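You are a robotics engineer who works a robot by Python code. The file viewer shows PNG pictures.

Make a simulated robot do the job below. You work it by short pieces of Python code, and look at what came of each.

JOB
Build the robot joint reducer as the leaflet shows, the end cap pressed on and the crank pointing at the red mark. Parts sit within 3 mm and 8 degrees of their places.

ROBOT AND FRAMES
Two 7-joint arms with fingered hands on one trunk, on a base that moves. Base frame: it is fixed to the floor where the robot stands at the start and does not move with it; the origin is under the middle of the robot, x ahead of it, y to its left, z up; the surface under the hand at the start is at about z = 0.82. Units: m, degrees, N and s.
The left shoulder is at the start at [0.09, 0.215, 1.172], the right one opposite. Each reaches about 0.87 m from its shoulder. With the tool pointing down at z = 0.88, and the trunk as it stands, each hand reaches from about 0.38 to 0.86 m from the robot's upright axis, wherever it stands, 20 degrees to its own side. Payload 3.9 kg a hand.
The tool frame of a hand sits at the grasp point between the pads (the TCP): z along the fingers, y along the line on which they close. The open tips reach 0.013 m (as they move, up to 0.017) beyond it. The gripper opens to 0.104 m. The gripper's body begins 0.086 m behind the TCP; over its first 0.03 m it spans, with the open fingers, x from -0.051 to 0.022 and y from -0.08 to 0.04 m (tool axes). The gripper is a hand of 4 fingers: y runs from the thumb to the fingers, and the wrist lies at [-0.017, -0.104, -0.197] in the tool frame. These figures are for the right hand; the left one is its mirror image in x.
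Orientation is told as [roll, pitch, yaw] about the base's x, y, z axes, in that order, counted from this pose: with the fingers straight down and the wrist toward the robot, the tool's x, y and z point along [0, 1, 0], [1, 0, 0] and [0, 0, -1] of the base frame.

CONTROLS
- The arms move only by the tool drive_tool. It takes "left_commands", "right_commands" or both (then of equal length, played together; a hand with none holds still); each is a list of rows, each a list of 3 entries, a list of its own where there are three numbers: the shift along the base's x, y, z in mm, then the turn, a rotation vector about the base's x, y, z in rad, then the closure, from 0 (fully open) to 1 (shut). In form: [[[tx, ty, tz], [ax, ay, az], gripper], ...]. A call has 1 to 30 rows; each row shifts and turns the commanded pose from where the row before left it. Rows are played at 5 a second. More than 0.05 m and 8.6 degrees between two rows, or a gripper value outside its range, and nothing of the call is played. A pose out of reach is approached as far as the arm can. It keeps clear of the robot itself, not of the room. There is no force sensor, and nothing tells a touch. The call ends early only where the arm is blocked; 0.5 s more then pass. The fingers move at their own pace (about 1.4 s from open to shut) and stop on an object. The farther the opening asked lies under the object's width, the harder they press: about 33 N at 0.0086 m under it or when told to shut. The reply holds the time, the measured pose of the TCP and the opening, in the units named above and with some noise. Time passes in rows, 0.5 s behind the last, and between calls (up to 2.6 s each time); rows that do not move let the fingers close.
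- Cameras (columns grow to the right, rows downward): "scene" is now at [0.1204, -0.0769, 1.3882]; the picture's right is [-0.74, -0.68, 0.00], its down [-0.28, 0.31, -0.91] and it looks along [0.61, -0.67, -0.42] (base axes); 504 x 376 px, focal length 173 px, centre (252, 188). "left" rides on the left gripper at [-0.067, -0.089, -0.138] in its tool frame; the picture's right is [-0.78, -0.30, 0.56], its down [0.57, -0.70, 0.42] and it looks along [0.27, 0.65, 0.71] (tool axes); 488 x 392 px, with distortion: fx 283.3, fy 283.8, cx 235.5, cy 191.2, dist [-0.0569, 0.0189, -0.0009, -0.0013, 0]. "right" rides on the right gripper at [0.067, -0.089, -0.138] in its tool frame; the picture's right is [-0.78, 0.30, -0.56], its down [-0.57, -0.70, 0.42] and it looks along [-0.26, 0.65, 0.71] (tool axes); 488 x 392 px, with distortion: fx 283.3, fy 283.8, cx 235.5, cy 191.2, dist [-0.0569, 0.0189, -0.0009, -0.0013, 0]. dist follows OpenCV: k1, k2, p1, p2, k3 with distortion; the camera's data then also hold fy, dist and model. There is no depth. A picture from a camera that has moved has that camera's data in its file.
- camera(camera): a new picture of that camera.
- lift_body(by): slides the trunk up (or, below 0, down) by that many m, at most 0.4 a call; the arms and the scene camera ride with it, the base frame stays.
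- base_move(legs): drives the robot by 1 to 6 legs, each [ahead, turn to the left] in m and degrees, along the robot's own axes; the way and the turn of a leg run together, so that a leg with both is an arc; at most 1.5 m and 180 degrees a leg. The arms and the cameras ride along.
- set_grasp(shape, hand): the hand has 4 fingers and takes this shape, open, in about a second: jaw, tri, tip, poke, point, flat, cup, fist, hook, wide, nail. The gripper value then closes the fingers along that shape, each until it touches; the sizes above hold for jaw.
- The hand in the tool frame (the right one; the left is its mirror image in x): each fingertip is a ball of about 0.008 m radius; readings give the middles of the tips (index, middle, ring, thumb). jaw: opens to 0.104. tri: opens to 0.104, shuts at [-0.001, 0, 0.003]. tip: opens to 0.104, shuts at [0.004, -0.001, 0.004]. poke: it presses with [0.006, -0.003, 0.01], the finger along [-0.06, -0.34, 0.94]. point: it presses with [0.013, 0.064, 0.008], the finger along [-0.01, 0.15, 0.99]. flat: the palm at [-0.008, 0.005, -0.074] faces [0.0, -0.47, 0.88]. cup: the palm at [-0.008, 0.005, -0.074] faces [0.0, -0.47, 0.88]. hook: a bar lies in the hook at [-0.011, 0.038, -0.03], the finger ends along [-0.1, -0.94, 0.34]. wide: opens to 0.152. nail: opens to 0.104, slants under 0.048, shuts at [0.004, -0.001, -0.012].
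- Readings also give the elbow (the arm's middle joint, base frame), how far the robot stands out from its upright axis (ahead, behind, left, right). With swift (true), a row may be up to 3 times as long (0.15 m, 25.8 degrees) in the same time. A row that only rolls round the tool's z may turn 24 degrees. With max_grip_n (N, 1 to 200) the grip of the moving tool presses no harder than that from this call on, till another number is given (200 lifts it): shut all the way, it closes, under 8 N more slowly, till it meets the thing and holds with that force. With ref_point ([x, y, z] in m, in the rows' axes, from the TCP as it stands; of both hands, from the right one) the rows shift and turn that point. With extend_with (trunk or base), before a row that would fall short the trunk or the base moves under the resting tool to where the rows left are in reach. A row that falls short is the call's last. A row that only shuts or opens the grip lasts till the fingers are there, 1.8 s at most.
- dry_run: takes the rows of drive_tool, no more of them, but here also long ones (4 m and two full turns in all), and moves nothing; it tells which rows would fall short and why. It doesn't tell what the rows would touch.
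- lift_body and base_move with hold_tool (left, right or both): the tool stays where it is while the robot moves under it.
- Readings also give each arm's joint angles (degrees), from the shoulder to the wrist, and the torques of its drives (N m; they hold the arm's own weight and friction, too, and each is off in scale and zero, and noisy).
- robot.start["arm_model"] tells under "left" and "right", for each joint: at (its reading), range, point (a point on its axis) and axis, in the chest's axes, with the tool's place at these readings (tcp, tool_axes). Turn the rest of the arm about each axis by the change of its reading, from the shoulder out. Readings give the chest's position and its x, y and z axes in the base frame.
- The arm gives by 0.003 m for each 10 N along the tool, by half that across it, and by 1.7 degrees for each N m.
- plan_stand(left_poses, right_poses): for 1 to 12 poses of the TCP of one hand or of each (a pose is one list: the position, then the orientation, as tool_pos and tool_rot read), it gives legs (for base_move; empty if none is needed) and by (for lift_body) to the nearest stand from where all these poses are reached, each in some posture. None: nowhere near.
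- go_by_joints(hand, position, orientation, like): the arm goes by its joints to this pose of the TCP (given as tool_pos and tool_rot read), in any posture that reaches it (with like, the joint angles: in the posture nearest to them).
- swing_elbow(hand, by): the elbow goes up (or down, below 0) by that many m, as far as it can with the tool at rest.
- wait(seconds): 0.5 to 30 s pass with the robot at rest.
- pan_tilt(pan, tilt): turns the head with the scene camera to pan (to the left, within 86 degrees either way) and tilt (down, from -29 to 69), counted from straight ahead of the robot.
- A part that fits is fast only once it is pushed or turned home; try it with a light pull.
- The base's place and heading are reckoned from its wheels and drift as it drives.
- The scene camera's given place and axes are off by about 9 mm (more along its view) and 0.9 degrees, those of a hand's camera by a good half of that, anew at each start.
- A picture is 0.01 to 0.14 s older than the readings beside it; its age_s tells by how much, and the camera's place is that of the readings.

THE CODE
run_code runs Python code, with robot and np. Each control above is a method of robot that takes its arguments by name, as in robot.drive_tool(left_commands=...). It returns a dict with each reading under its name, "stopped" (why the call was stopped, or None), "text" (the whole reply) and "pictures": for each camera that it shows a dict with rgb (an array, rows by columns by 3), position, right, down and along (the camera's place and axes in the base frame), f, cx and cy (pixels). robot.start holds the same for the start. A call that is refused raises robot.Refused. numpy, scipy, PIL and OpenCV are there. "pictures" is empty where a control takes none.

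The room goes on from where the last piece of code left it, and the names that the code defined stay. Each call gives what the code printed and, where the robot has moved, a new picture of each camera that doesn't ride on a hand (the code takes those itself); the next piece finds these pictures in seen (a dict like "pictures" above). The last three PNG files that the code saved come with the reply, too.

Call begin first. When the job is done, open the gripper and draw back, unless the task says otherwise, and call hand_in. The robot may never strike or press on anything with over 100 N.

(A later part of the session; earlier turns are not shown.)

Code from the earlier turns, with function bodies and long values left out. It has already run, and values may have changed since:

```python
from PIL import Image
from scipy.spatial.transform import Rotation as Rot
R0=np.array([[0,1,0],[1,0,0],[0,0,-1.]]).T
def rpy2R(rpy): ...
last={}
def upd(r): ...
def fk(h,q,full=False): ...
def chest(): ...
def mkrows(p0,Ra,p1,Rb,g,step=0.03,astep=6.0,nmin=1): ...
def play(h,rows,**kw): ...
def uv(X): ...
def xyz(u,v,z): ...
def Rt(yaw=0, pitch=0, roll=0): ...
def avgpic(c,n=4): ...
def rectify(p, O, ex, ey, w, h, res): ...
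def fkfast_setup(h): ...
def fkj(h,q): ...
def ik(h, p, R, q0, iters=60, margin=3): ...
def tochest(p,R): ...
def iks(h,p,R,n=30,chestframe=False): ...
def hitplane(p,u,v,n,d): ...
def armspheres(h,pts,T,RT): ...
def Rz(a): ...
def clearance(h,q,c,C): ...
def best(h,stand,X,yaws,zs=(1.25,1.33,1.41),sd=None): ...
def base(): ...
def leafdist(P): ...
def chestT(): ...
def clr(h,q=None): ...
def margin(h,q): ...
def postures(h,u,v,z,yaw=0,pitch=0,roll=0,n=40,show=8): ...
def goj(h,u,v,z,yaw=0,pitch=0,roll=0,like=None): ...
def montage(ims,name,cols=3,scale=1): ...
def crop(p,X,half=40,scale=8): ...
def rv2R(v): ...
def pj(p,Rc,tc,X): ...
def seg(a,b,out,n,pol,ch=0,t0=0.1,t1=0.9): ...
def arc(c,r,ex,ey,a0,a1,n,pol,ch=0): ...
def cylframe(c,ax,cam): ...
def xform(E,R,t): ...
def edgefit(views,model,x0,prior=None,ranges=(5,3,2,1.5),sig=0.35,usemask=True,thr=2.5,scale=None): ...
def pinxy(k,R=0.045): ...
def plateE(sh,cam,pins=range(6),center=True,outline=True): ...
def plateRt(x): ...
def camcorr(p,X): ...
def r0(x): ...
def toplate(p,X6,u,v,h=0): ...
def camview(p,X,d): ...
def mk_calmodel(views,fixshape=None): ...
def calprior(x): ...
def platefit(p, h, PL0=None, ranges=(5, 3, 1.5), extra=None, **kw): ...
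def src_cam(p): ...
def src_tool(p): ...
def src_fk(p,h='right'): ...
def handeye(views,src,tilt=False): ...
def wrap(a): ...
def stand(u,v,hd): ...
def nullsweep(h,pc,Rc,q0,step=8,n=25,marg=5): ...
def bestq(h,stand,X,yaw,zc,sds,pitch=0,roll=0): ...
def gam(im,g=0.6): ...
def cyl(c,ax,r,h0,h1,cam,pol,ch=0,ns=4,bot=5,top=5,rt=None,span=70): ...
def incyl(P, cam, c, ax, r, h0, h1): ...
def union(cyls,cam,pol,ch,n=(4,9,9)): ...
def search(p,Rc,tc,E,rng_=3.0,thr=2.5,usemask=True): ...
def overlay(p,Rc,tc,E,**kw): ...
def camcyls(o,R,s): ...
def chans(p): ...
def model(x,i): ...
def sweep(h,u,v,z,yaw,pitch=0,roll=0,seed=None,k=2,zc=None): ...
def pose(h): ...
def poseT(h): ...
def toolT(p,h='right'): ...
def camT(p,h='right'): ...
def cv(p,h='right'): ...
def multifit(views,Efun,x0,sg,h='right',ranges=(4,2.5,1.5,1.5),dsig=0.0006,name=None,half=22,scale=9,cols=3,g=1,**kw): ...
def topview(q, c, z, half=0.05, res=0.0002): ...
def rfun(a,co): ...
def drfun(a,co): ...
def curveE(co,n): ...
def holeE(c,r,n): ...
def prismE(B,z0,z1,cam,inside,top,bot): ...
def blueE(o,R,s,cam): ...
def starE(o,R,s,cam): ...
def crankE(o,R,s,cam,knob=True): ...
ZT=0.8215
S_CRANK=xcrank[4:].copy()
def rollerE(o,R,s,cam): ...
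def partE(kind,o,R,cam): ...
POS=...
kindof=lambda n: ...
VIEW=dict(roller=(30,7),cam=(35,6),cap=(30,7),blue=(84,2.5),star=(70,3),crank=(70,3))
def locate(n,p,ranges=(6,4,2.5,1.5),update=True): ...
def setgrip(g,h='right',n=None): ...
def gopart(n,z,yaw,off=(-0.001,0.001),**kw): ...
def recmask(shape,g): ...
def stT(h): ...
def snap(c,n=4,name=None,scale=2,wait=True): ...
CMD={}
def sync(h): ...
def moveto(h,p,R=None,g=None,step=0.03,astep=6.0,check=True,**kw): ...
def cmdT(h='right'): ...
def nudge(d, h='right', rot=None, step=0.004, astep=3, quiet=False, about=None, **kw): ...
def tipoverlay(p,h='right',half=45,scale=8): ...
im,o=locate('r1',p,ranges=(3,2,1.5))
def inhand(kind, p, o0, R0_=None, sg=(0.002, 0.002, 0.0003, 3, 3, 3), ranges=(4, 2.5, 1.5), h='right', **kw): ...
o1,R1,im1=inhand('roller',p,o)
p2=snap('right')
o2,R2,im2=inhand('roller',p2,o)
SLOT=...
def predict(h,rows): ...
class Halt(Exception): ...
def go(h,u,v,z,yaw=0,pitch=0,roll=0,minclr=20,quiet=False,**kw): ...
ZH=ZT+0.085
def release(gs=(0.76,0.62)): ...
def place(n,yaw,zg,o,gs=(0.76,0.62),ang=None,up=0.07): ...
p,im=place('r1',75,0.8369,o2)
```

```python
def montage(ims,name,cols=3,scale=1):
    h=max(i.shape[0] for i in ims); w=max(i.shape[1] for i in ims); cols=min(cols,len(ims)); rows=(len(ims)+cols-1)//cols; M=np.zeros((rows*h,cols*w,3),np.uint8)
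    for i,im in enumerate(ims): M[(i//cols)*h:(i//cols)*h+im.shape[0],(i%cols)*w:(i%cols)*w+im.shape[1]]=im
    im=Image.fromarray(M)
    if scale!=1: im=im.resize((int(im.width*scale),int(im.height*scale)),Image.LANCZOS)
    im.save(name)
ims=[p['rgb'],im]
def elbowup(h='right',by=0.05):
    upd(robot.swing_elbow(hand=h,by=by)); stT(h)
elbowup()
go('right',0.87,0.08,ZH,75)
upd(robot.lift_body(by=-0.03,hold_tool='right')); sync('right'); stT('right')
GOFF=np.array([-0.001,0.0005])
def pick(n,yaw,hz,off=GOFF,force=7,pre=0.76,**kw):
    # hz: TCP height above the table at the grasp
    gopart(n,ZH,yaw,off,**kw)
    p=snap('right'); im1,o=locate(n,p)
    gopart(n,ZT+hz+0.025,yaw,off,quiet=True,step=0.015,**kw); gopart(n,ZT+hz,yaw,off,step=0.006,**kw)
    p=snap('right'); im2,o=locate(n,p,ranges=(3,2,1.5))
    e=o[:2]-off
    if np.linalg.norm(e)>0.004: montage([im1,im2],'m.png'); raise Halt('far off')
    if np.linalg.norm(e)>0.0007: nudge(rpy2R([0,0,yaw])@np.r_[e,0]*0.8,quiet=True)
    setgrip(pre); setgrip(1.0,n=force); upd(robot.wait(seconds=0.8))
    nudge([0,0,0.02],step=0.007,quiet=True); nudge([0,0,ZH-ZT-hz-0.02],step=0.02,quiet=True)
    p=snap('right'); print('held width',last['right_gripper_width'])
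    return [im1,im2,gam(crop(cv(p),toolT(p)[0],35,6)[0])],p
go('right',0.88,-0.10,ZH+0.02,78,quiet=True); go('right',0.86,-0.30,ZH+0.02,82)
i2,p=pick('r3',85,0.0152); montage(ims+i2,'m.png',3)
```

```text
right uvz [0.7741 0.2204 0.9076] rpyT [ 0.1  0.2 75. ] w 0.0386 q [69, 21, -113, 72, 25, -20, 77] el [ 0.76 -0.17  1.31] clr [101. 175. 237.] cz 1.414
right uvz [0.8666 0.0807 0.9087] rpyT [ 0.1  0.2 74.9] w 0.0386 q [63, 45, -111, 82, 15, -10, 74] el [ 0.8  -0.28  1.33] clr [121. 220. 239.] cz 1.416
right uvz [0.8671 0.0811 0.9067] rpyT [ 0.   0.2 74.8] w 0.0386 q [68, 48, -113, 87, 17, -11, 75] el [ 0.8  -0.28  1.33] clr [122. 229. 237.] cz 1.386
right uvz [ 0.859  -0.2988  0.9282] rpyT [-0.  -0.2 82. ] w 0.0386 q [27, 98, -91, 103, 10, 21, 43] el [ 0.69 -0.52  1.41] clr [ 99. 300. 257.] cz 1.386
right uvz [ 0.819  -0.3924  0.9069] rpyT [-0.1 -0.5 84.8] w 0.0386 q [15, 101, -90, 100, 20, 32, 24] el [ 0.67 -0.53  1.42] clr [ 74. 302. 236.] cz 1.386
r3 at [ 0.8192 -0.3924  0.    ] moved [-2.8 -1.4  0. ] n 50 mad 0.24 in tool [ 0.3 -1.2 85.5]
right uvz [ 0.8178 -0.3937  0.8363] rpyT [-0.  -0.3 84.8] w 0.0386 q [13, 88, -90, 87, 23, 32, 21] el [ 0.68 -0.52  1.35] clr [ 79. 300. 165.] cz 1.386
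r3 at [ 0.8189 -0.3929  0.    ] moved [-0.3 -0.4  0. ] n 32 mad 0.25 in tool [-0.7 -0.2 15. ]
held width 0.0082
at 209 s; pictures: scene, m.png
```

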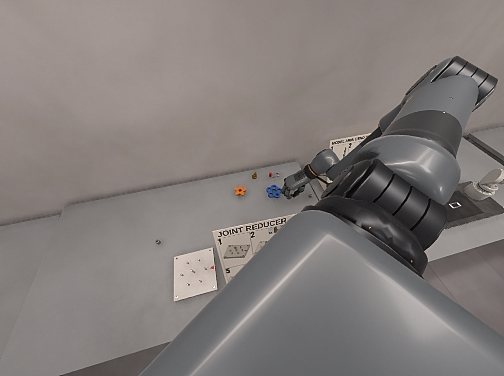

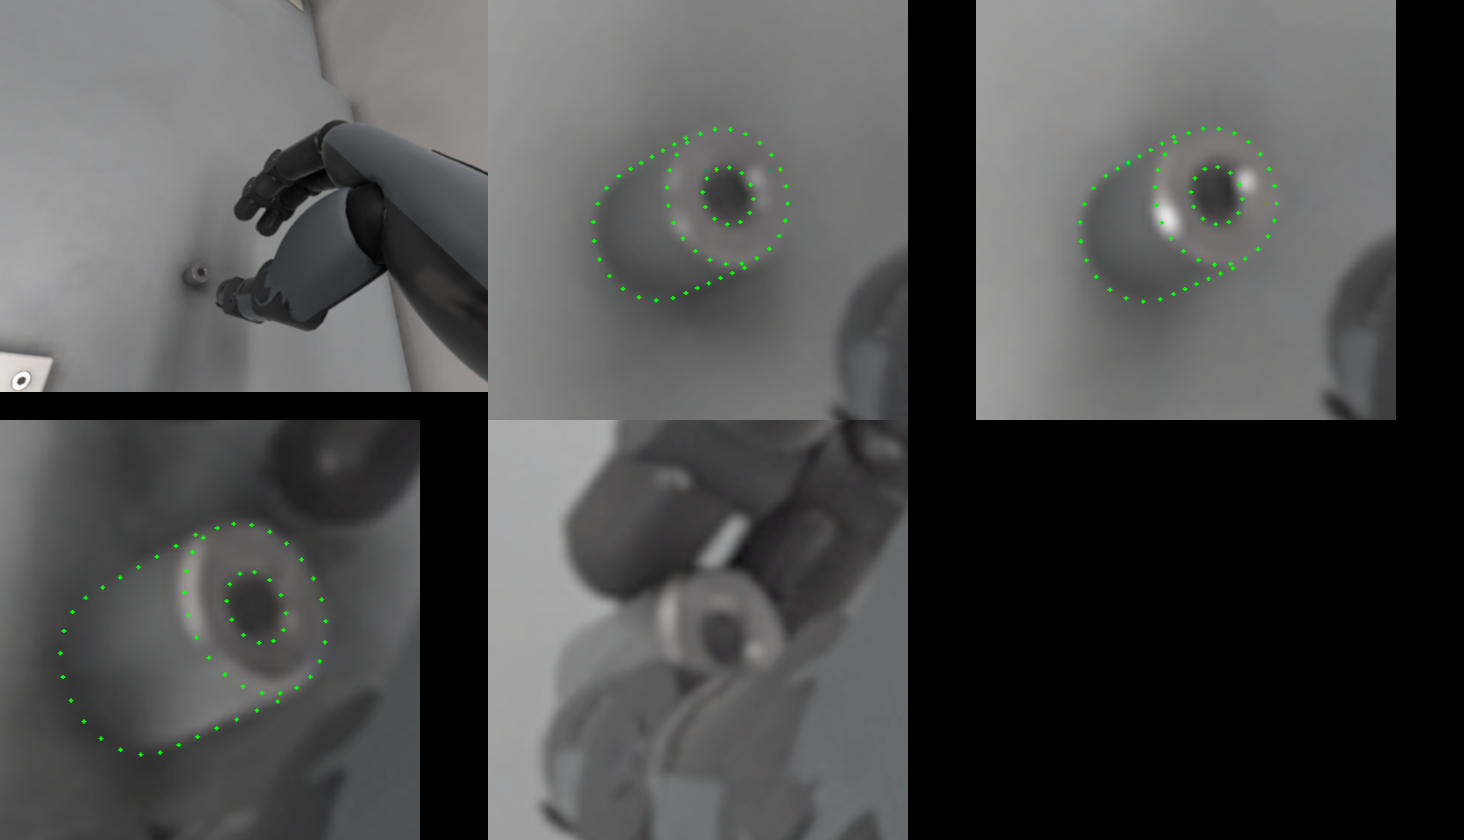

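```python
SLOT.update(r3=(0.845,0.22),r4=(0.775,0.16),r5=(0.845,0.16),r6=(0.775,0.10),r2=(0.845,0.10))
def tostage(yaw=75):
    p,R=cmdT()
    if p[1]<-0.3: go('right',0.87,-0.30,ZH+0.01,82,quiet=True)
    go('right',0.88,-0.10,ZH+0.01,80,quiet=True); go('right',0.87,0.08,ZH,yaw,quiet=True)
def tofield(yaw=82):
    go('right',0.87,0.08,ZH,75,quiet=True); go('right',0.88,-0.10,ZH+0.01,80,quiet=True); go('right',0.87,-0.30,ZH+0.01,yaw,quiet=True)
tostage(); p,im=place('r3',70,ZT+0.0152,[-0.001,0]); ims=[p['rgb']]
tofield(); i2,p=pick('r4',70,0.0152); ims+=i2
tostage(); p,im=place('r4',75,ZT+0.0152,[-0.001,0]); ims+=[p['rgb']]
montage(ims,'m.png',3)
```

```text
right uvz [0.845  0.2196 0.8384] rpyT [ 0.1 -0.3 70. ] w 0.0069 q [65, 12, -120, 47, 34, -7, 77] el [ 0.73 -0.14  1.26] clr [ 90. 150. 167.] cz 1.387
r3 at [0.8467 0.2191 0.    ] moved [ 1.7 -0.9  0. ] n 48 mad 0.21 in tool [-2.6 -2.1 86.2]
right uvz [ 0.8967 -0.4566  0.9079] rpyT [ 0.3 -0.1 69.9] w 0.0391 q [16, 96, -89, 82, 25, 38, 36] el [ 0.68 -0.53  1.39] clr [ 85. 302. 237.] cz 1.385
r4 at [ 0.8989 -0.4546  0.    ] moved [-1.1 -0.8  0. ] n 44 mad 0.31 in tool [-1.7  1.3 86.4]
right uvz [ 0.8972 -0.457   0.8381] rpyT [ 0.3 -0.1 69.9] w 0.0391 q [14, 83, -89, 67, 26, 40, 34] el [ 0.69 -0.51  1.32] clr [ 59. 294. 167.] cz 1.385
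r4 at [ 0.8981 -0.4559  0.    ] moved [-0.9 -1.3  0. ] n 41 mad 0.38 in tool [-0.5  1.4 16.6]
held width 0.0096
right uvz [0.7763 0.1599 0.8388] rpyT [ 0.2  0.1 74.9] w 0.0095 q [60, 28, -111, 74, 9, -18, 84] el [ 0.77 -0.21  1.25] clr [ 68. 179. 168.] cz 1.385
r4 at [0.7758 0.1598 0.    ] moved [ 0.8 -0.2  0. ] n 45 mad 0.21 in tool [-0.8 -0.2 87.8]
at 256 s; pictures: scene, m.png
```

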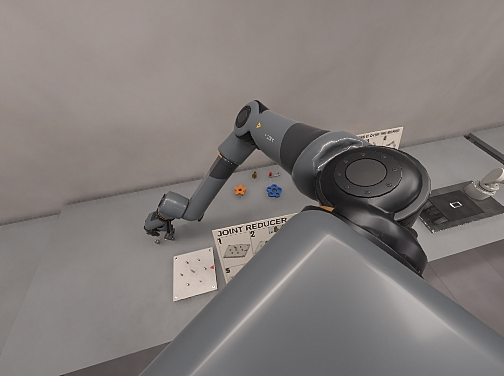

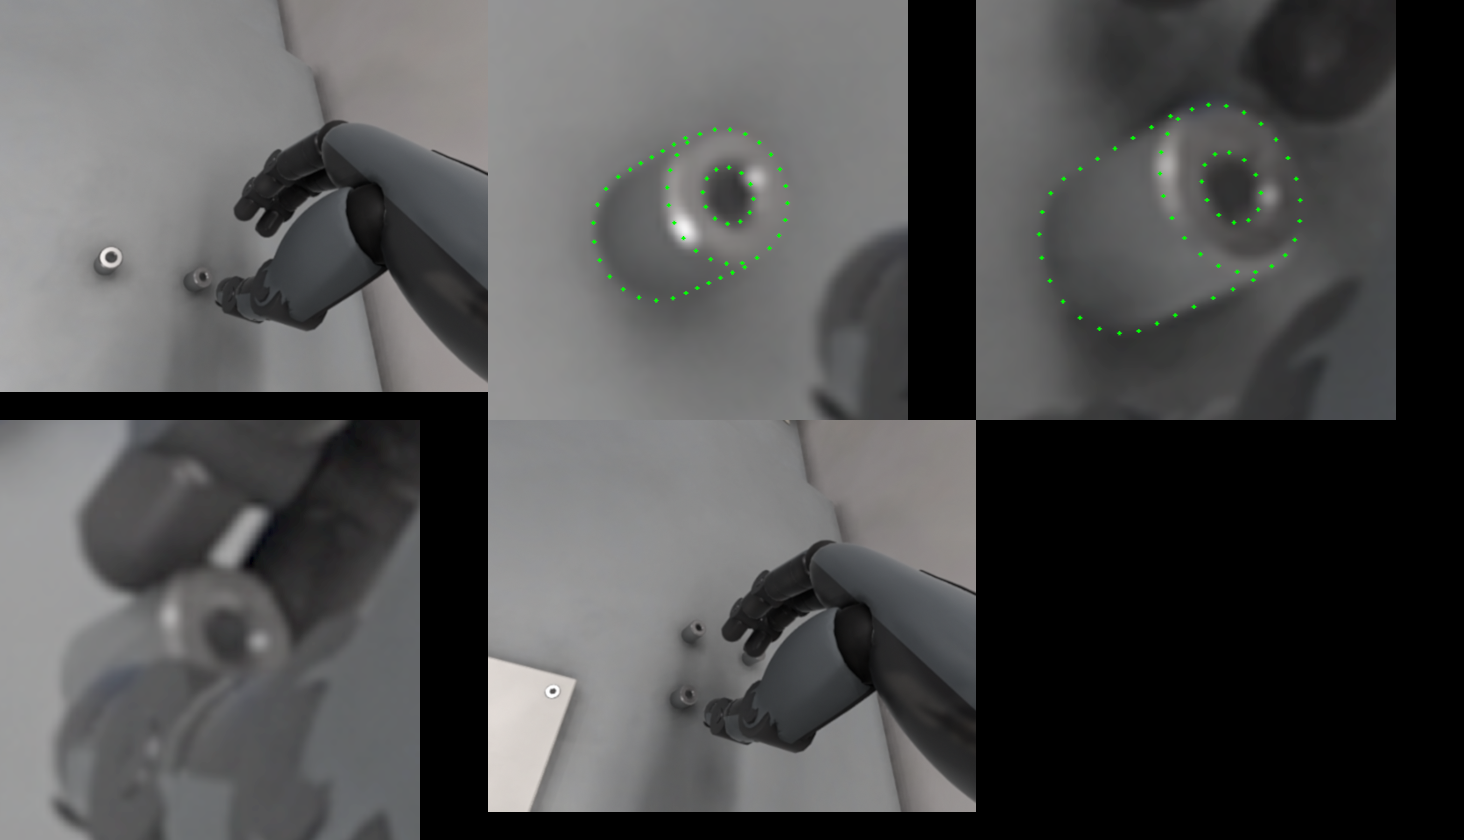

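```python
_go=go
def go(h,*a,**k):
    r=_go(h,*a,**k); pm,_=pose(h); p,R=CMD[h]
    if np.linalg.norm(pm-p)<0.004: CMD[h]=(p+0.25*(pm-p),R)
    return r
tofield(); go('right',0.90,-0.42,ZH+0.01,55,quiet=True); i2,p=pick('r5',38,0.0152); ims=i2
go('right',0.90,-0.42,ZH+0.01,55,quiet=True); tostage(); p,im=place('r5',75,ZT+0.0152,[-0.001,0]); ims+=[p['rgb']]
tofield(); go('right',0.87,-0.42,ZH+0.01,65,quiet=True); i2,p=pick('r6',55,0.0152); ims+=i2
go('right',0.87,-0.42,ZH+0.01,65,quiet=True); tostage(); p,im=place('r6',80,ZT+0.0152,[-0.001,0]); ims+=[p['rgb']]
montage(ims,'m.png',4,0.8)
```

```text
right uvz [ 0.9011 -0.5095  0.9069] rpyT [ 0.3  0.  37.8] w 0.0394 q [4, 101, -79, 93, 65, 25, 24] el [ 0.67 -0.54  1.41] clr [ 71. 302. 236.] cz 1.383
r5 at [ 0.9018 -0.5104  0.    ] moved [-1.2  0.8  0. ] n 54 mad 0.36 in tool [-1.4 -0.1 85.4]
right uvz [ 0.9004 -0.5076  0.8363] rpyT [ 0.3  0.  38. ] w 0.0394 q [4, 88, -79, 80, 63, 25, 23] el [ 0.67 -0.53  1.34] clr [ 57. 300. 166.] cz 1.383
r5 at [ 0.9014 -0.5102  0.    ] moved [-0.4  0.2  0. ] n 45 mad 0.37 in tool [-2.5 -1.7 15.2]
held width 0.0068
right uvz [0.8454 0.161  0.8372] rpyT [ 0.1 -0.3 75.1] w 0.0096 q [63, 26, -115, 62, 16, -7, 82] el [ 0.77 -0.2   1.26] clr [110. 178. 166.] cz 1.383
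r5 at [0.8451 0.1595 0.    ] moved [ 0.1 -0.5  0. ] n 45 mad 0.22 in tool [ 0.2 -0.8 84.7]
right uvz [ 0.8369 -0.5199  0.9041] rpyT [ 0.2  0.  55.1] w 0.0385 q [-2, 102, -81, 93, 51, 37, 20] el [ 0.66 -0.54  1.42] clr [ 91. 302. 234.] cz 1.383
r6 at [ 0.8365 -0.5217  0.    ] moved [-2.  -1.7  0. ] n 52 mad 0.31 in tool [-0.3 -3.  83. ]
right uvz [ 0.8353 -0.5208  0.835 ] rpyT [ 0.3 -0.  55.1] w 0.0385 q [-2, 89, -82, 79, 49, 37, 20] el [ 0.66 -0.54  1.35] clr [ 72. 301. 164.] cz 1.383
r6 at [ 0.8355 -0.5215  0.    ] moved [-1.   0.2  0. ] n 43 mad 0.37 in tool [-0.1 -1.3 13.9]
held width 0.0081
right uvz [0.7742 0.1006 0.8386] rpyT [ 0.2 -0.4 80.1] w 0.0071 q [57, 38, -110, 81, -3, -14, 86] el [ 0.78 -0.27  1.26] clr [ 75. 200. 167.] cz 1.385
r6 at [0.7746 0.0996 0.    ] moved [-0.4 -0.4  0. ] n 47 mad 0.36 in tool [-1.2 -2.6 84.2]
at 324 s; pictures: scene, m.png
```

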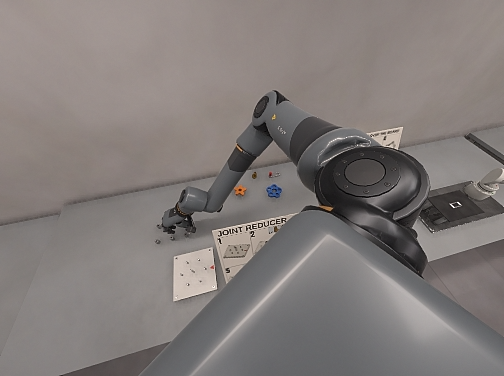

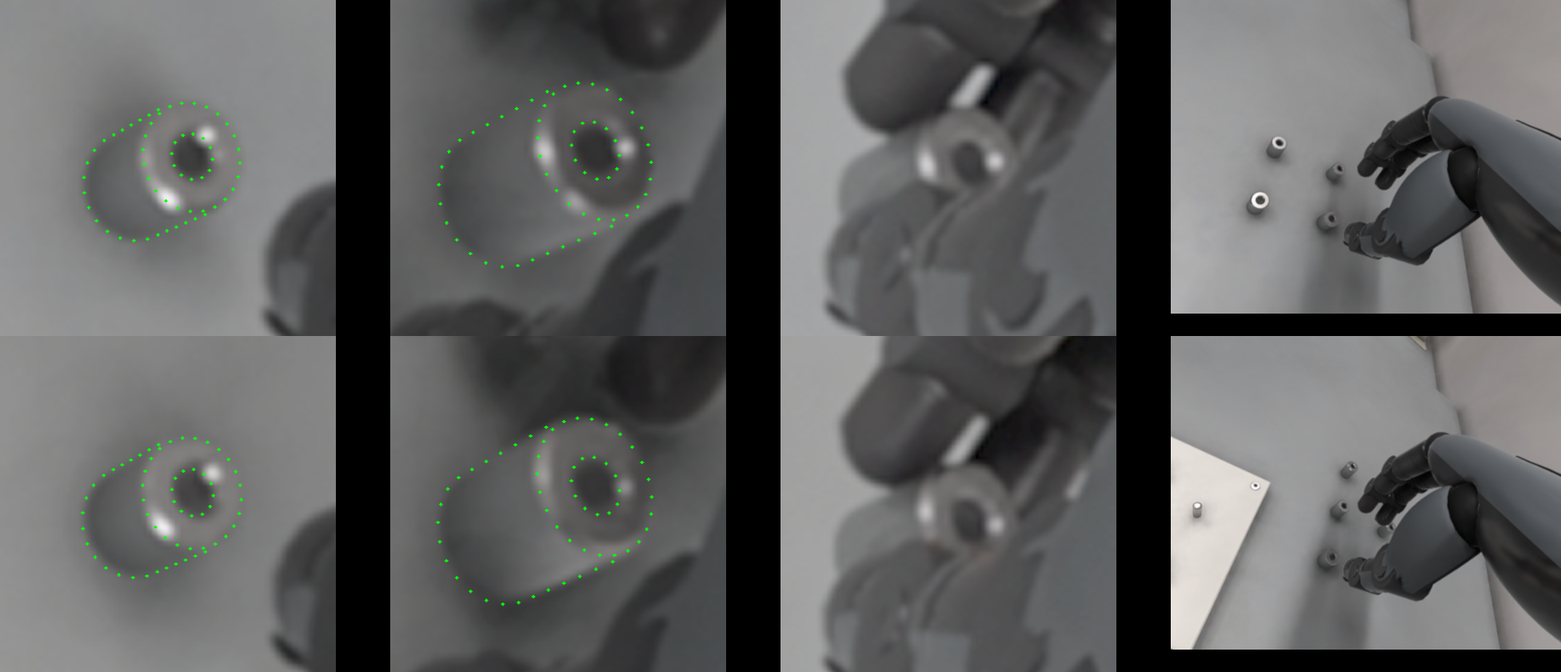

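```python
go('right',0.87,0.08,ZH,80,quiet=True); go('right',0.88,-0.10,ZH,90,quiet=True); go('right',0.84,-0.20,ZH,115)
i2,p=pick('r2',115,0.0152,minclr=35); ims=i2
go('right',0.84,-0.20,ZH,115,quiet=True); tostage(); p,im=place('r2',75,ZT+0.0152,[-0.001,0]); ims+=[p['rgb']]
montage(ims,'m.png',4,0.8)
```

```text
right uvz [ 0.8397 -0.2018  0.9073] rpyT [  0.1  -0.4 115.1] w 0.0386 q [53, 82, -111, 91, -15, 34, 50] el [ 0.76 -0.45  1.37] clr [141. 282. 236.] cz 1.385
right uvz [ 0.7514 -0.2048  0.9074] rpyT [  0.1  -0.4 115.1] w 0.0386 q [48, 88, -111, 108, -19, 22, 49] el [ 0.73 -0.48  1.38] clr [ 60. 251. 236.] cz 1.385
r2 at [ 0.7484 -0.2046  0.    ] moved [-2.1 -1.1  0. ] n 58 mad 0.38 in tool [ 2.2  0.6 85.7]
right uvz [ 0.7474 -0.2049  0.8369] rpyT [  0.1  -0.5 115.1] w 0.0386 q [37, 77, -105, 97, -12, 21, 40] el [ 0.74 -0.47  1.32] clr [ 83. 269. 165.] cz 1.385
r2 at [ 0.7481 -0.2041  0.    ] moved [-0.3  0.5  0. ] n 44 mad 0.42 in tool [-0.9  0.3 15.4]
held width 0.0053
right uvz [0.8442 0.0998 0.8374] rpyT [ 0.2 -0.2 75.3] w 0.0056 q [58, 37, -109, 72, 7, -8, 81] el [ 0.78 -0.26  1.26] clr [115. 199. 167.] cz 1.385
r2 at [0.8442 0.0967 0.    ] moved [-0.8 -3.3  0. ] n 43 mad 0.25 in tool [-2.2 -2.  84.6]
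at 354 s; pictures: scene, m.png
```

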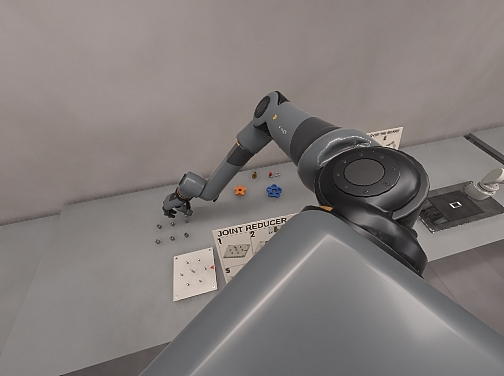

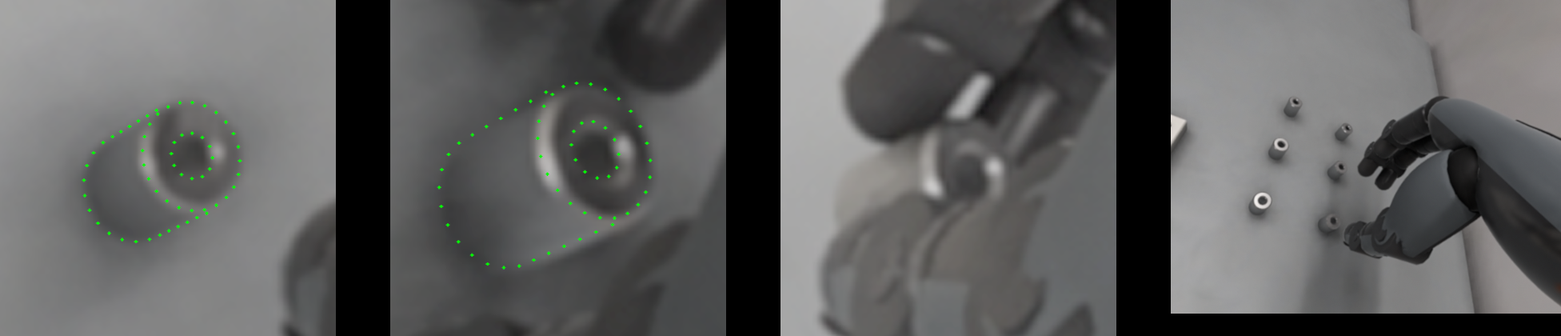

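```python
POS['cap']=np.array([0.741,-0.430,0])
tofield(90); go('right',0.82,-0.40,ZH,108)
i2,p=pick('cap',108,0.0125,minclr=30); ims=i2
montage(ims,'m.png',3)
```

```text
right uvz [ 0.821  -0.4015  0.9058] rpyT [  0.4  -0.1 107.9] w 0.0371 q [23, 96, -94, 86, -4, 46, 29] el [ 0.69 -0.52  1.4 ] clr [114. 301. 235.] cz 1.389
right uvz [ 0.7398 -0.4317  0.9061] rpyT [  0.2  -0.1 107.8] w 0.0371 q [13, 103, -95, 99, 5, 40, 14] el [ 0.67 -0.53  1.43] clr [ 60. 301. 235.] cz 1.389
cap at [ 0.7416 -0.4286  0.    ] moved [0.6 1.4 0. ] n 30 mad 0.04 in tool [-2.8  1.3 84.5]
right uvz [ 0.7415 -0.429   0.832 ] rpyT [  0.4  -0.1 107.9] w 0.0373 q [15, 91, -99, 88, 9, 40, 10] el [ 0.68 -0.53  1.36] clr [ 68. 302. 161.] cz 1.379
cap at [ 0.7418 -0.4303  0.    ] moved [ 0.1 -1.7  0. ] n 29 mad 0.28 in tool [ 0.1 -1.5 10.5]
held width 0.0115
at 371 s; pictures: scene, m.png
```

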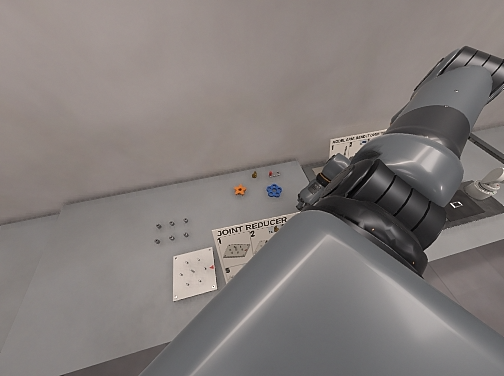

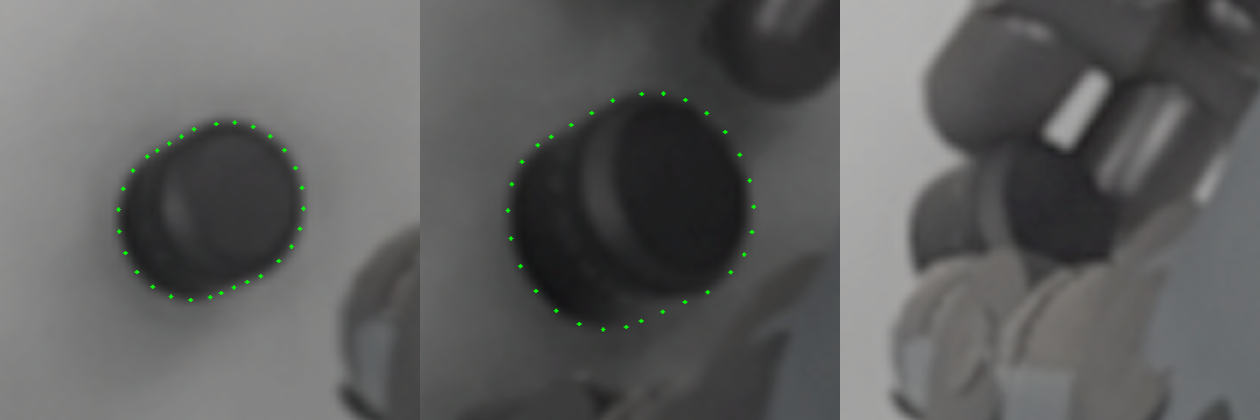

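```python
SLOT['cap']=(0.79,0.04)
go('right',0.82,-0.40,ZH,108,quiet=True); tostage(82); p,im=place('cap',85,ZT+0.0125,[-0.001,0]); ims=[p['rgb'],im]
go('right',0.88,0.0,ZH,80,quiet=True); go('right',0.93,-0.20,ZH+0.01,78)
gopart('cam',ZH,78,minclr=10)
p=snap('right'); im,o=locate('cam',p); ims+=[p['rgb'],im]
montage(ims,'m.png',2,1.3)
```

```text
right uvz [0.7873 0.0393 0.8339] rpyT [ 0.1 -0.4 85.2] w 0.0102 q [52, 48, -106, 86, -5, -8, 77] el [ 0.78 -0.32  1.27] clr [ 80. 221. 163.] cz 1.381
cap at [0.7872 0.0394 0.    ] moved [-2.8 -0.6  0. ] n 30 mad 0.06 in tool [ 0.4  0.2 82.9]
right uvz [ 0.9289 -0.2009  0.9169] rpyT [ 0.1 -0.2 78.5] w 0.0386 q [49, 84, -103, 92, 3, 17, 62] el [ 0.75 -0.46  1.37] clr [124. 285. 246.] cz 1.381
right uvz [ 1.0257 -0.2791  0.9065] rpyT [ 0.2 -0.2 78.4] w 0.0386 q [48, 73, -106, 58, 7, 40, 62] el [ 0.76 -0.43  1.33] clr [ 27. 273. 236.] cz 1.381
cam at [ 1.0267 -0.2799 71.0165] moved [-1.4 -2.  -6. ] n 41 mad 0.21 in tool [-1.  -0.7 84.8]
at 392 s; pictures: scene, m.png
```

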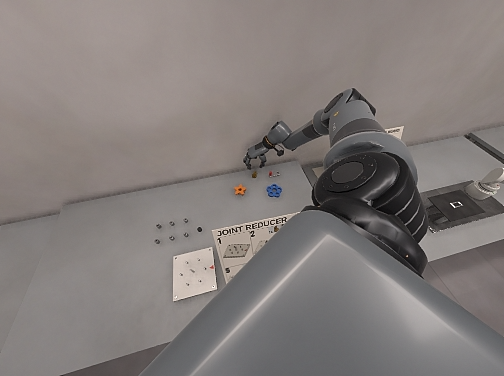

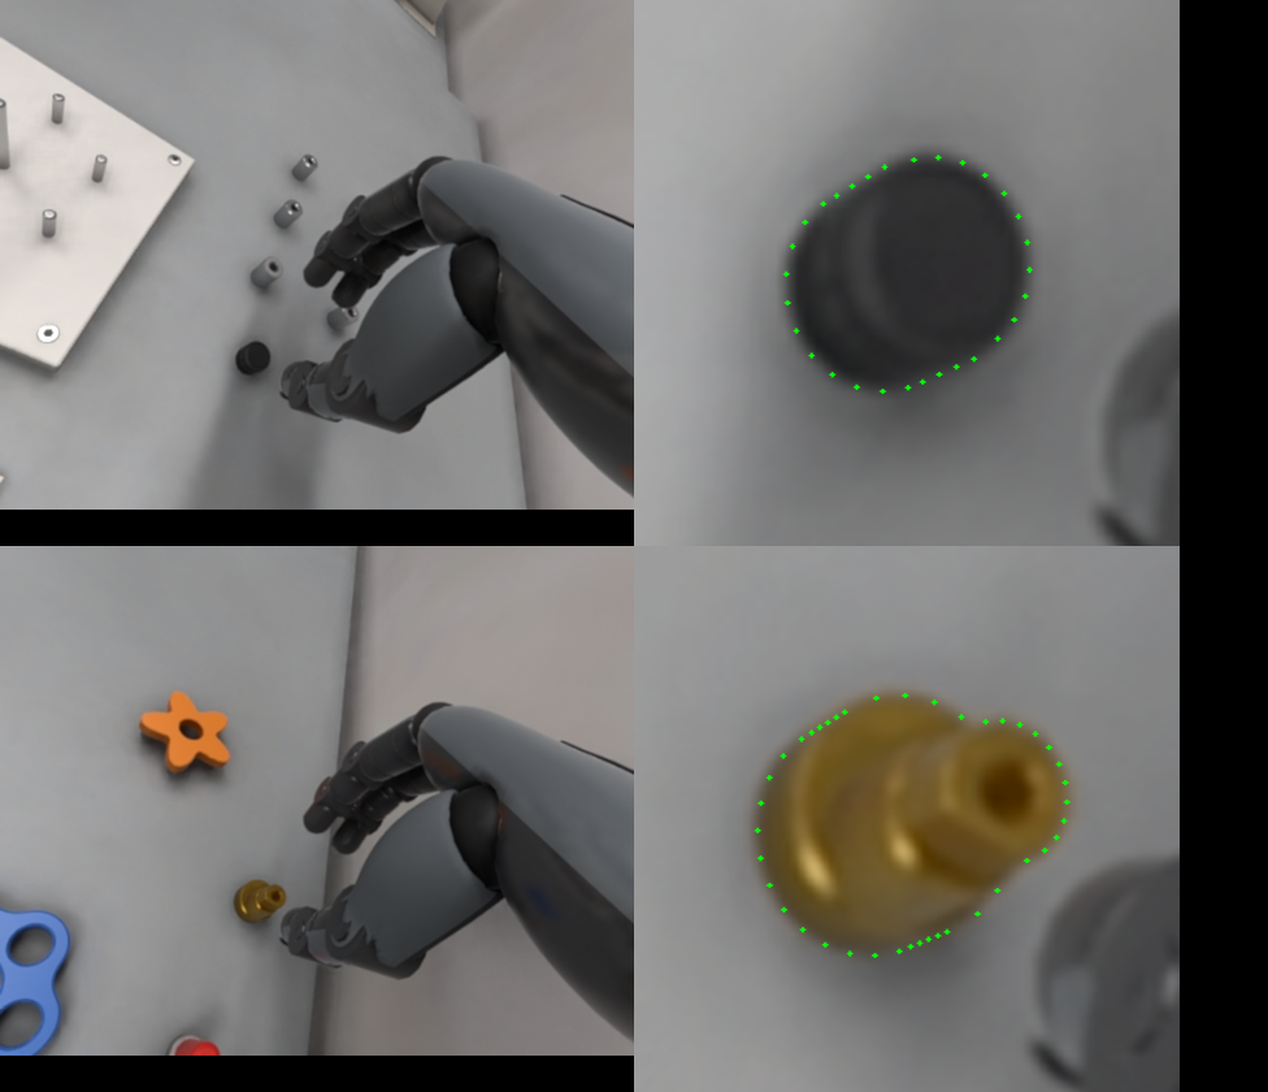

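```python
i2,p=pick('cam',78,0.024,minclr=10,off=np.array([-0.001,0.0])); ims=i2
oc,Rc_,im=inhand('cam',p,[-0.001,0,0.024],rpy2R([0,0,78]).T@Rz(POS['cam'][2]),sg=(0.002,0.002,0.0003,3,3,8)); ims.append(im)
montage(ims,'m.png',2,1.3)
```

```text
right uvz [ 1.0258 -0.2799  0.9062] rpyT [ 0.1 -0.2 78.4] w 0.0386 q [48, 74, -106, 58, 7, 40, 62] el [ 0.76 -0.43  1.33] clr [ 27. 273. 235.] cz 1.381
cam at [ 1.0271 -0.2792 71.3045] moved [0.4 0.7 0.3] n 41 mad 0.23 in tool [-1.2  0.5 85. ]
right uvz [ 1.0265 -0.2803  0.871 ] rpyT [ 0.2 -0.2 78.3] w 0.0386 q [44, 67, -105, 49, 10, 42, 59] el [ 0.76 -0.42  1.3 ] clr [ 26. 261. 200.] cz 1.381
right uvz [ 1.0262 -0.2782  0.8465] rpyT [ 0.1 -0.2 77.9] w 0.0386 q [42, 61, -105, 42, 12, 44, 58] el [ 0.76 -0.4   1.27] clr [ 27. 249. 176.] cz 1.381
cam at [ 1.0267 -0.28   74.2557] moved [-0.5 -0.8  3. ] n 36 mad 0.2 in tool [-1.4 -2.1 24.7]
held width 0.0065
 in hand [-1.1 -1.5 24. ] rot [ 1.6 -2.   0.2] sd [0.6 0.3 0.3 2.7 2.3 7.6] n 12 mad 0.15
at 402 s; pictures: scene, m.png
```

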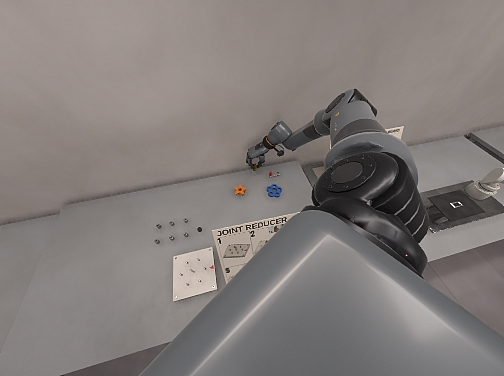

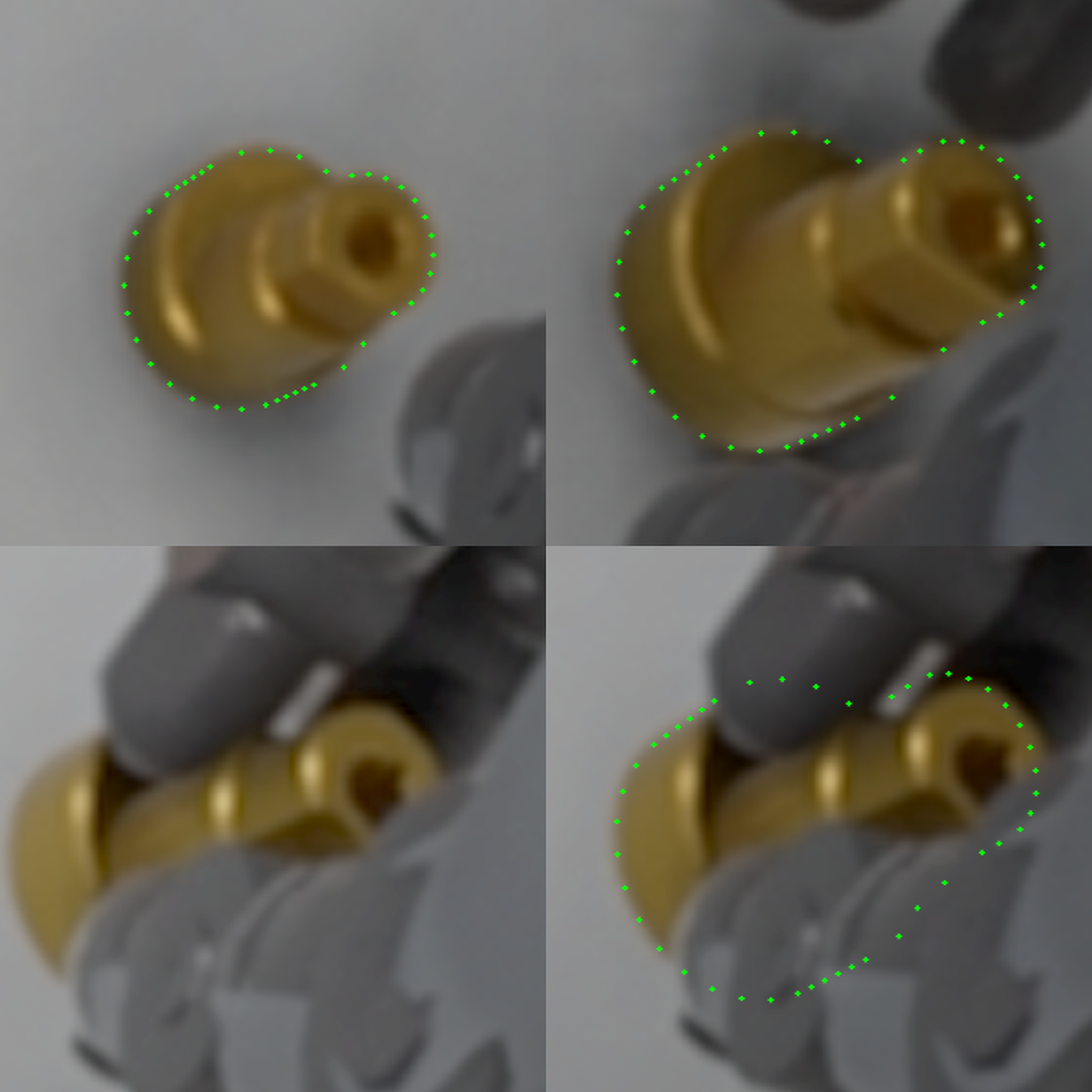

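```python
SLOT['cam']=(0.865,0.03)
go('right',0.95,-0.20,ZH+0.01,70,quiet=True); go('right',0.90,0.0,ZH+0.01,50); 
p,im=place('cam',20,ZT+0.024,oc,ang=74-58); ims=[p['rgb'],im]
go('right',0.90,0.0,ZH+0.01,50,quiet=True); go('right',0.95,-0.22,ZH+0.01,75,quiet=True)
def knobxy(): a=np.radians(POS['crank'][2]); return np.array(POS['crank'][:2])+S_CRANK[0]*np.array([np.cos(a),np.sin(a)])
k=knobxy(); go('right',k[0]-0.01,k[1]-0.04,ZH,78,minclr=10)
p=snap('right'); im,o=locate('crank',p); ims+=[p['rgb'],im]
montage(ims,'m.png',2,1.3)
```

```text
right uvz [0.9008 0.0007 0.9163] rpyT [ 0.3  0.  50.2] w 0.0065 q [52, 61, -96, 100, 14, -30, 81] el [ 0.79 -0.37  1.31] clr [118. 247. 246.] cz 1.38
right uvz [0.8654 0.033  0.8463] rpyT [ 0.  -0.4 20.1] w 0.0065 q [44, 42, -92, 89, 7, -56, 108] el [ 0.76 -0.32  1.23] clr [ 63. 199. 175.] cz 1.38
cam at [ 0.8656  0.0305 15.8611] moved [ 0.6  0.5 -0.1] n 41 mad 0.13 in tool [-1.8 -0.8 94. ]
right uvz [ 0.9975 -0.3981  0.9067] rpyT [ 0.1  0.  78.1] w 0.0373 q [37, 79, -103, 54, 12, 50, 51] el [ 0.74 -0.47  1.33] clr [ 55. 284. 236.] cz 1.386
crank at [ 1.0136 -0.4037 96.4137] moved [0.4 0.6 0.1] n 79 mad 0.15 in tool [-16.9  -3.   85.2]
at 421 s; pictures: scene, m.png
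```

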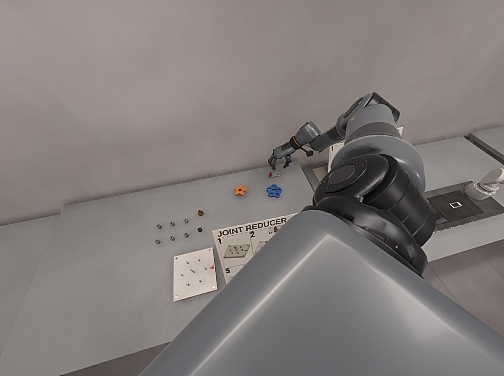

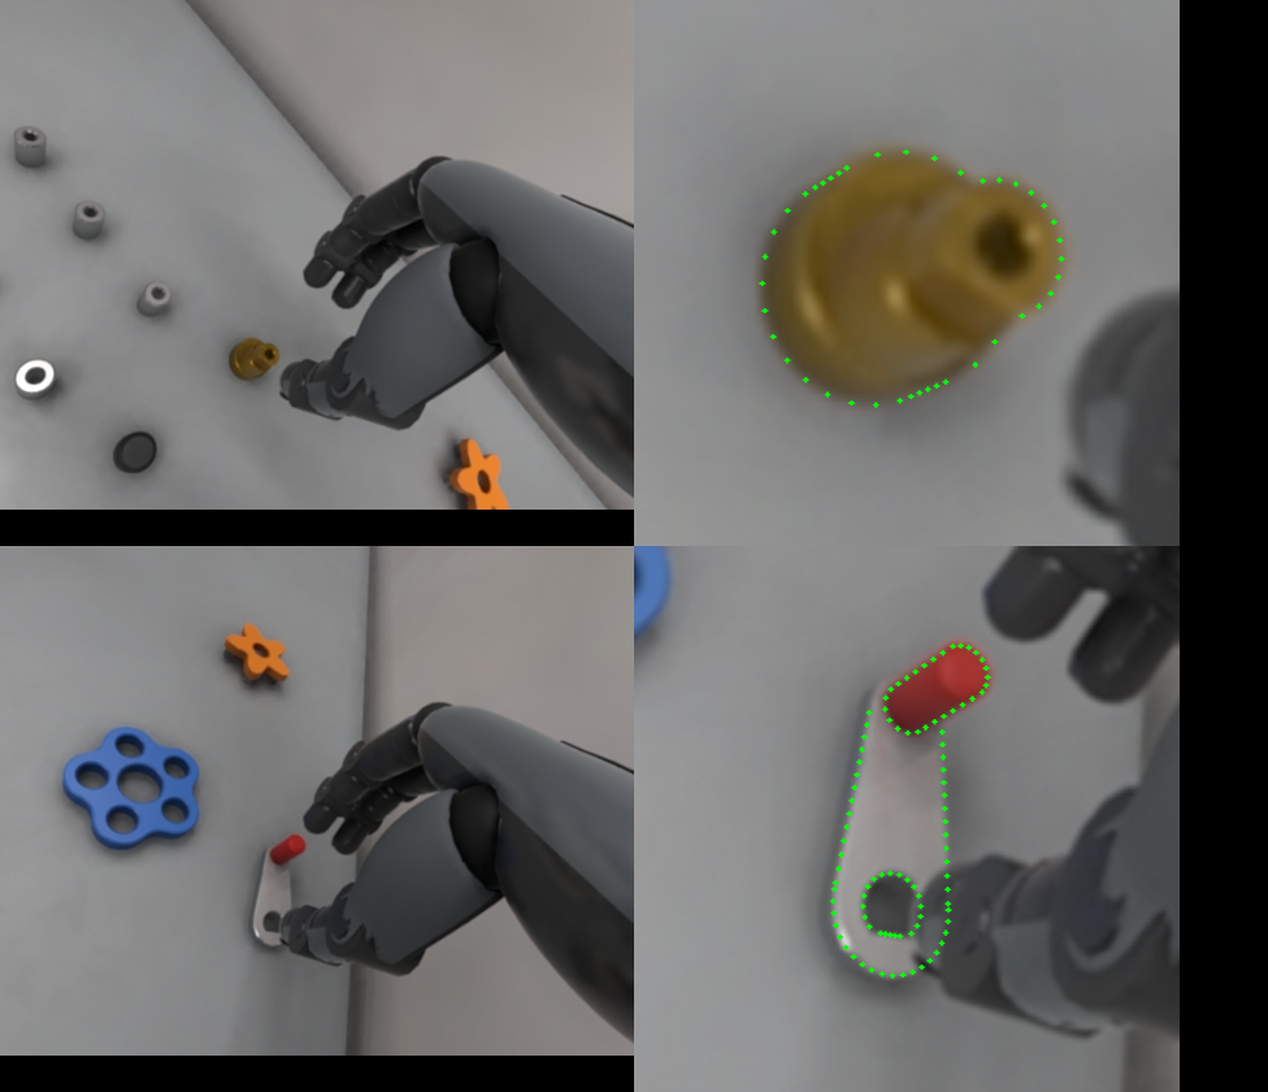

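```python
def goknob(z,yaw,off=(-0.001,-0.0005),**kw):
    k=knobxy(); o=rpy2R([0,0,yaw])@np.array([off[0],off[1],0]); return go('right',k[0]-o[0],k[1]-o[1],z,yaw,**kw)
goknob(ZH,88,minclr=10,quiet=True); goknob(ZT+0.05,88,minclr=10,quiet=True,step=0.015); goknob(ZT+0.025,88,minclr=10,step=0.006)
p=snap('right'); im,o=locate('crank',p,ranges=(3,2,1.5)); T,RT=toolT(p); e=RT.T@(np.r_[knobxy(),ZT]-T); print('knob in tool',e*1000)
nudge(RT@np.r_[e[:2]-[-0.001,-0.0005],0]*0.8)
setgrip(0.8); setgrip(1.0,n=8); upd(robot.wait(seconds=0.8))
p1=snap('right'); nudge([0,0,0.015],step=0.005)
p2=snap('right'); print(last['right_gripper_width'],p2['tips']*1000)
montage([im]+[gam(crop(cv(q),toolT(q)[0]+[0,0,-0.015],60,4)[0]) for q in (p,p1,p2)],'m.png',2,1.3)
```

```text
right uvz [ 1.0072 -0.358   0.8474] rpyT [ 0.2 -0.1 87.8] w 0.0373 q [34, 54, -108, 18, 16, 66, 49] el [ 0.74 -0.4   1.23] clr [ 42. 228. 177.] cz 1.386
crank at [ 1.0134 -0.4042 96.507 ] moved [-0.2 -0.4  0.1] n 86 mad 0.2 in tool [ -7.8 -46.5  25.5]
knob in tool [-1.0186 -1.7551 25.6152]
  cmd [ 1.0074 -0.3592  0.8467] meas-cmd [-0.  -0.   0.6]
  cmd [ 1.0074 -0.3592  0.8617] meas-cmd [0.6 0.  0.8]
0.0037 [[  6.9   8.1   3.8]
 [-11.1   9.2   5.4]
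 [-29.7  -4.2 -64. ]
 [  1.3 -13.1   3. ]]
at 431 s; pictures: scene, m.png
```

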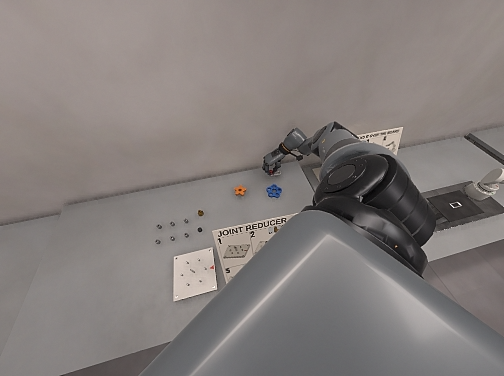

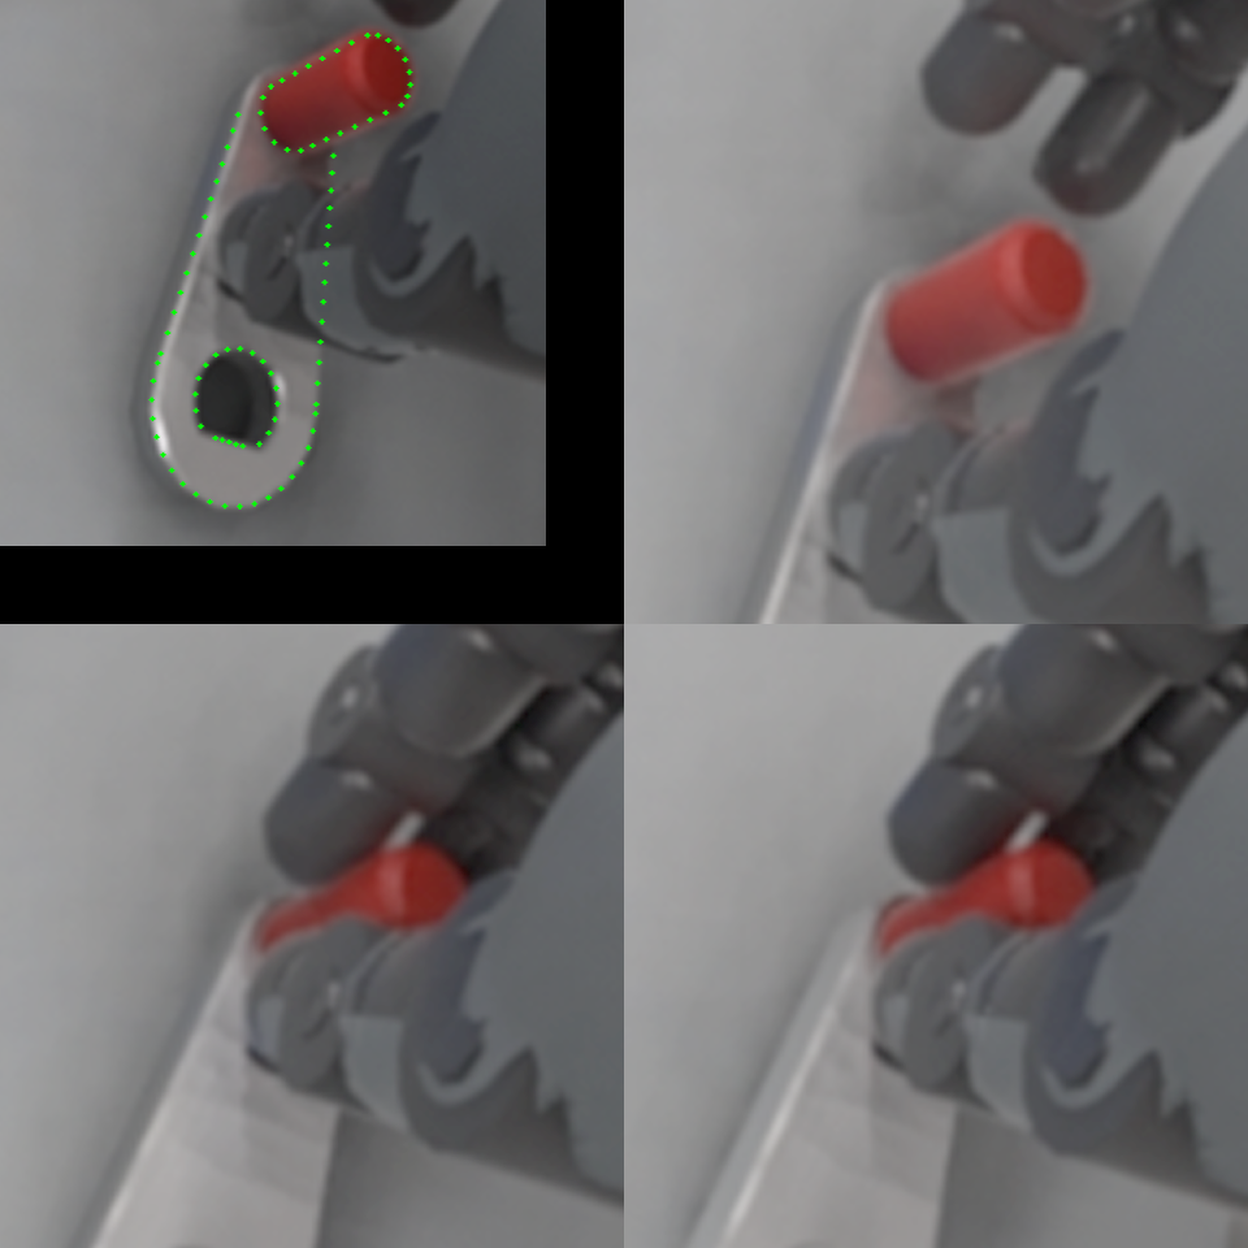

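```python
Rin=rpy2R([0,0,88]).T@Rz(86); o0=np.array([-0.001,-0.002,0.0255])-Rin@[S_CRANK[0],0,0]
oc,Rc_,im=inhand('crank',p2,o0,Rin,sg=(0.004,0.003,0.002,3,3,8),ranges=(8,5,3,1.5)); ims=[im]
print('crank axes in table',cmdT()[1]@Rc_)
nudge([0,0,0.05],step=0.015,quiet=True)
go('right',0.96,-0.27,ZH+0.01,80,quiet=True); go('right',0.93,-0.10,ZH+0.01,50,quiet=True)
go('right',0.925,-0.065,ZH,15); go('right',0.925,-0.065,ZT+0.035,15,step=0.015,quiet=True); go('right',0.925,-0.065,ZT+0.0255,15,step=0.002)
upd(robot.wait(seconds=0.5)); T,RT=poseT('right'); X=RT@Rc_; POS['crank']=np.r_[(T+RT@oc)[:2],np.degrees(np.arctan2(X[1,0],X[0,0]))]
release((0.8,0.62)); nudge([0,0,0.03],step=0.008,quiet=True); nudge([0,0,0.04],step=0.02,quiet=True)
p=snap('right'); im,o=locate('crank',p,ranges=(10,6,3,1.5)); ims+=[p['rgb'],im]
montage(ims,'m.png',3)
```

```text
in hand [ -1.7 -47.2  24.2] rot [ 2.7  2.9 -3.7] sd [0.5 0.3 1.  0.6 0.7 0.4] n 68 mad 0.15
crank axes in table [[ 0.0046 -0.9987  0.0505]
 [ 0.9989  0.0069  0.0464]
 [-0.0466  0.0503  0.9976]]
right uvz [ 0.9245 -0.0649  0.9061] rpyT [ 0.3 -0.2 14.9] w 0.0042 q [37, 61, -81, 102, 10, -54, 101] el [ 0.76 -0.41  1.27] clr [104. 227. 235.] cz 1.386
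right uvz [ 0.9248 -0.0642  0.8479] rpyT [ 0.3 -0.3 15.1] w 0.0042 q [34, 54, -82, 90, 4, -48, 104] el [ 0.74 -0.39  1.24] clr [ 80. 227. 177.] cz 1.386
crank at [ 0.8812 -0.0809 19.0966] moved [ 1.5 -2.9  2.3] n 93 mad 0.24 in tool [ -5.4 -46.   96.2]
at 445 s; pictures: scene, m.png
```

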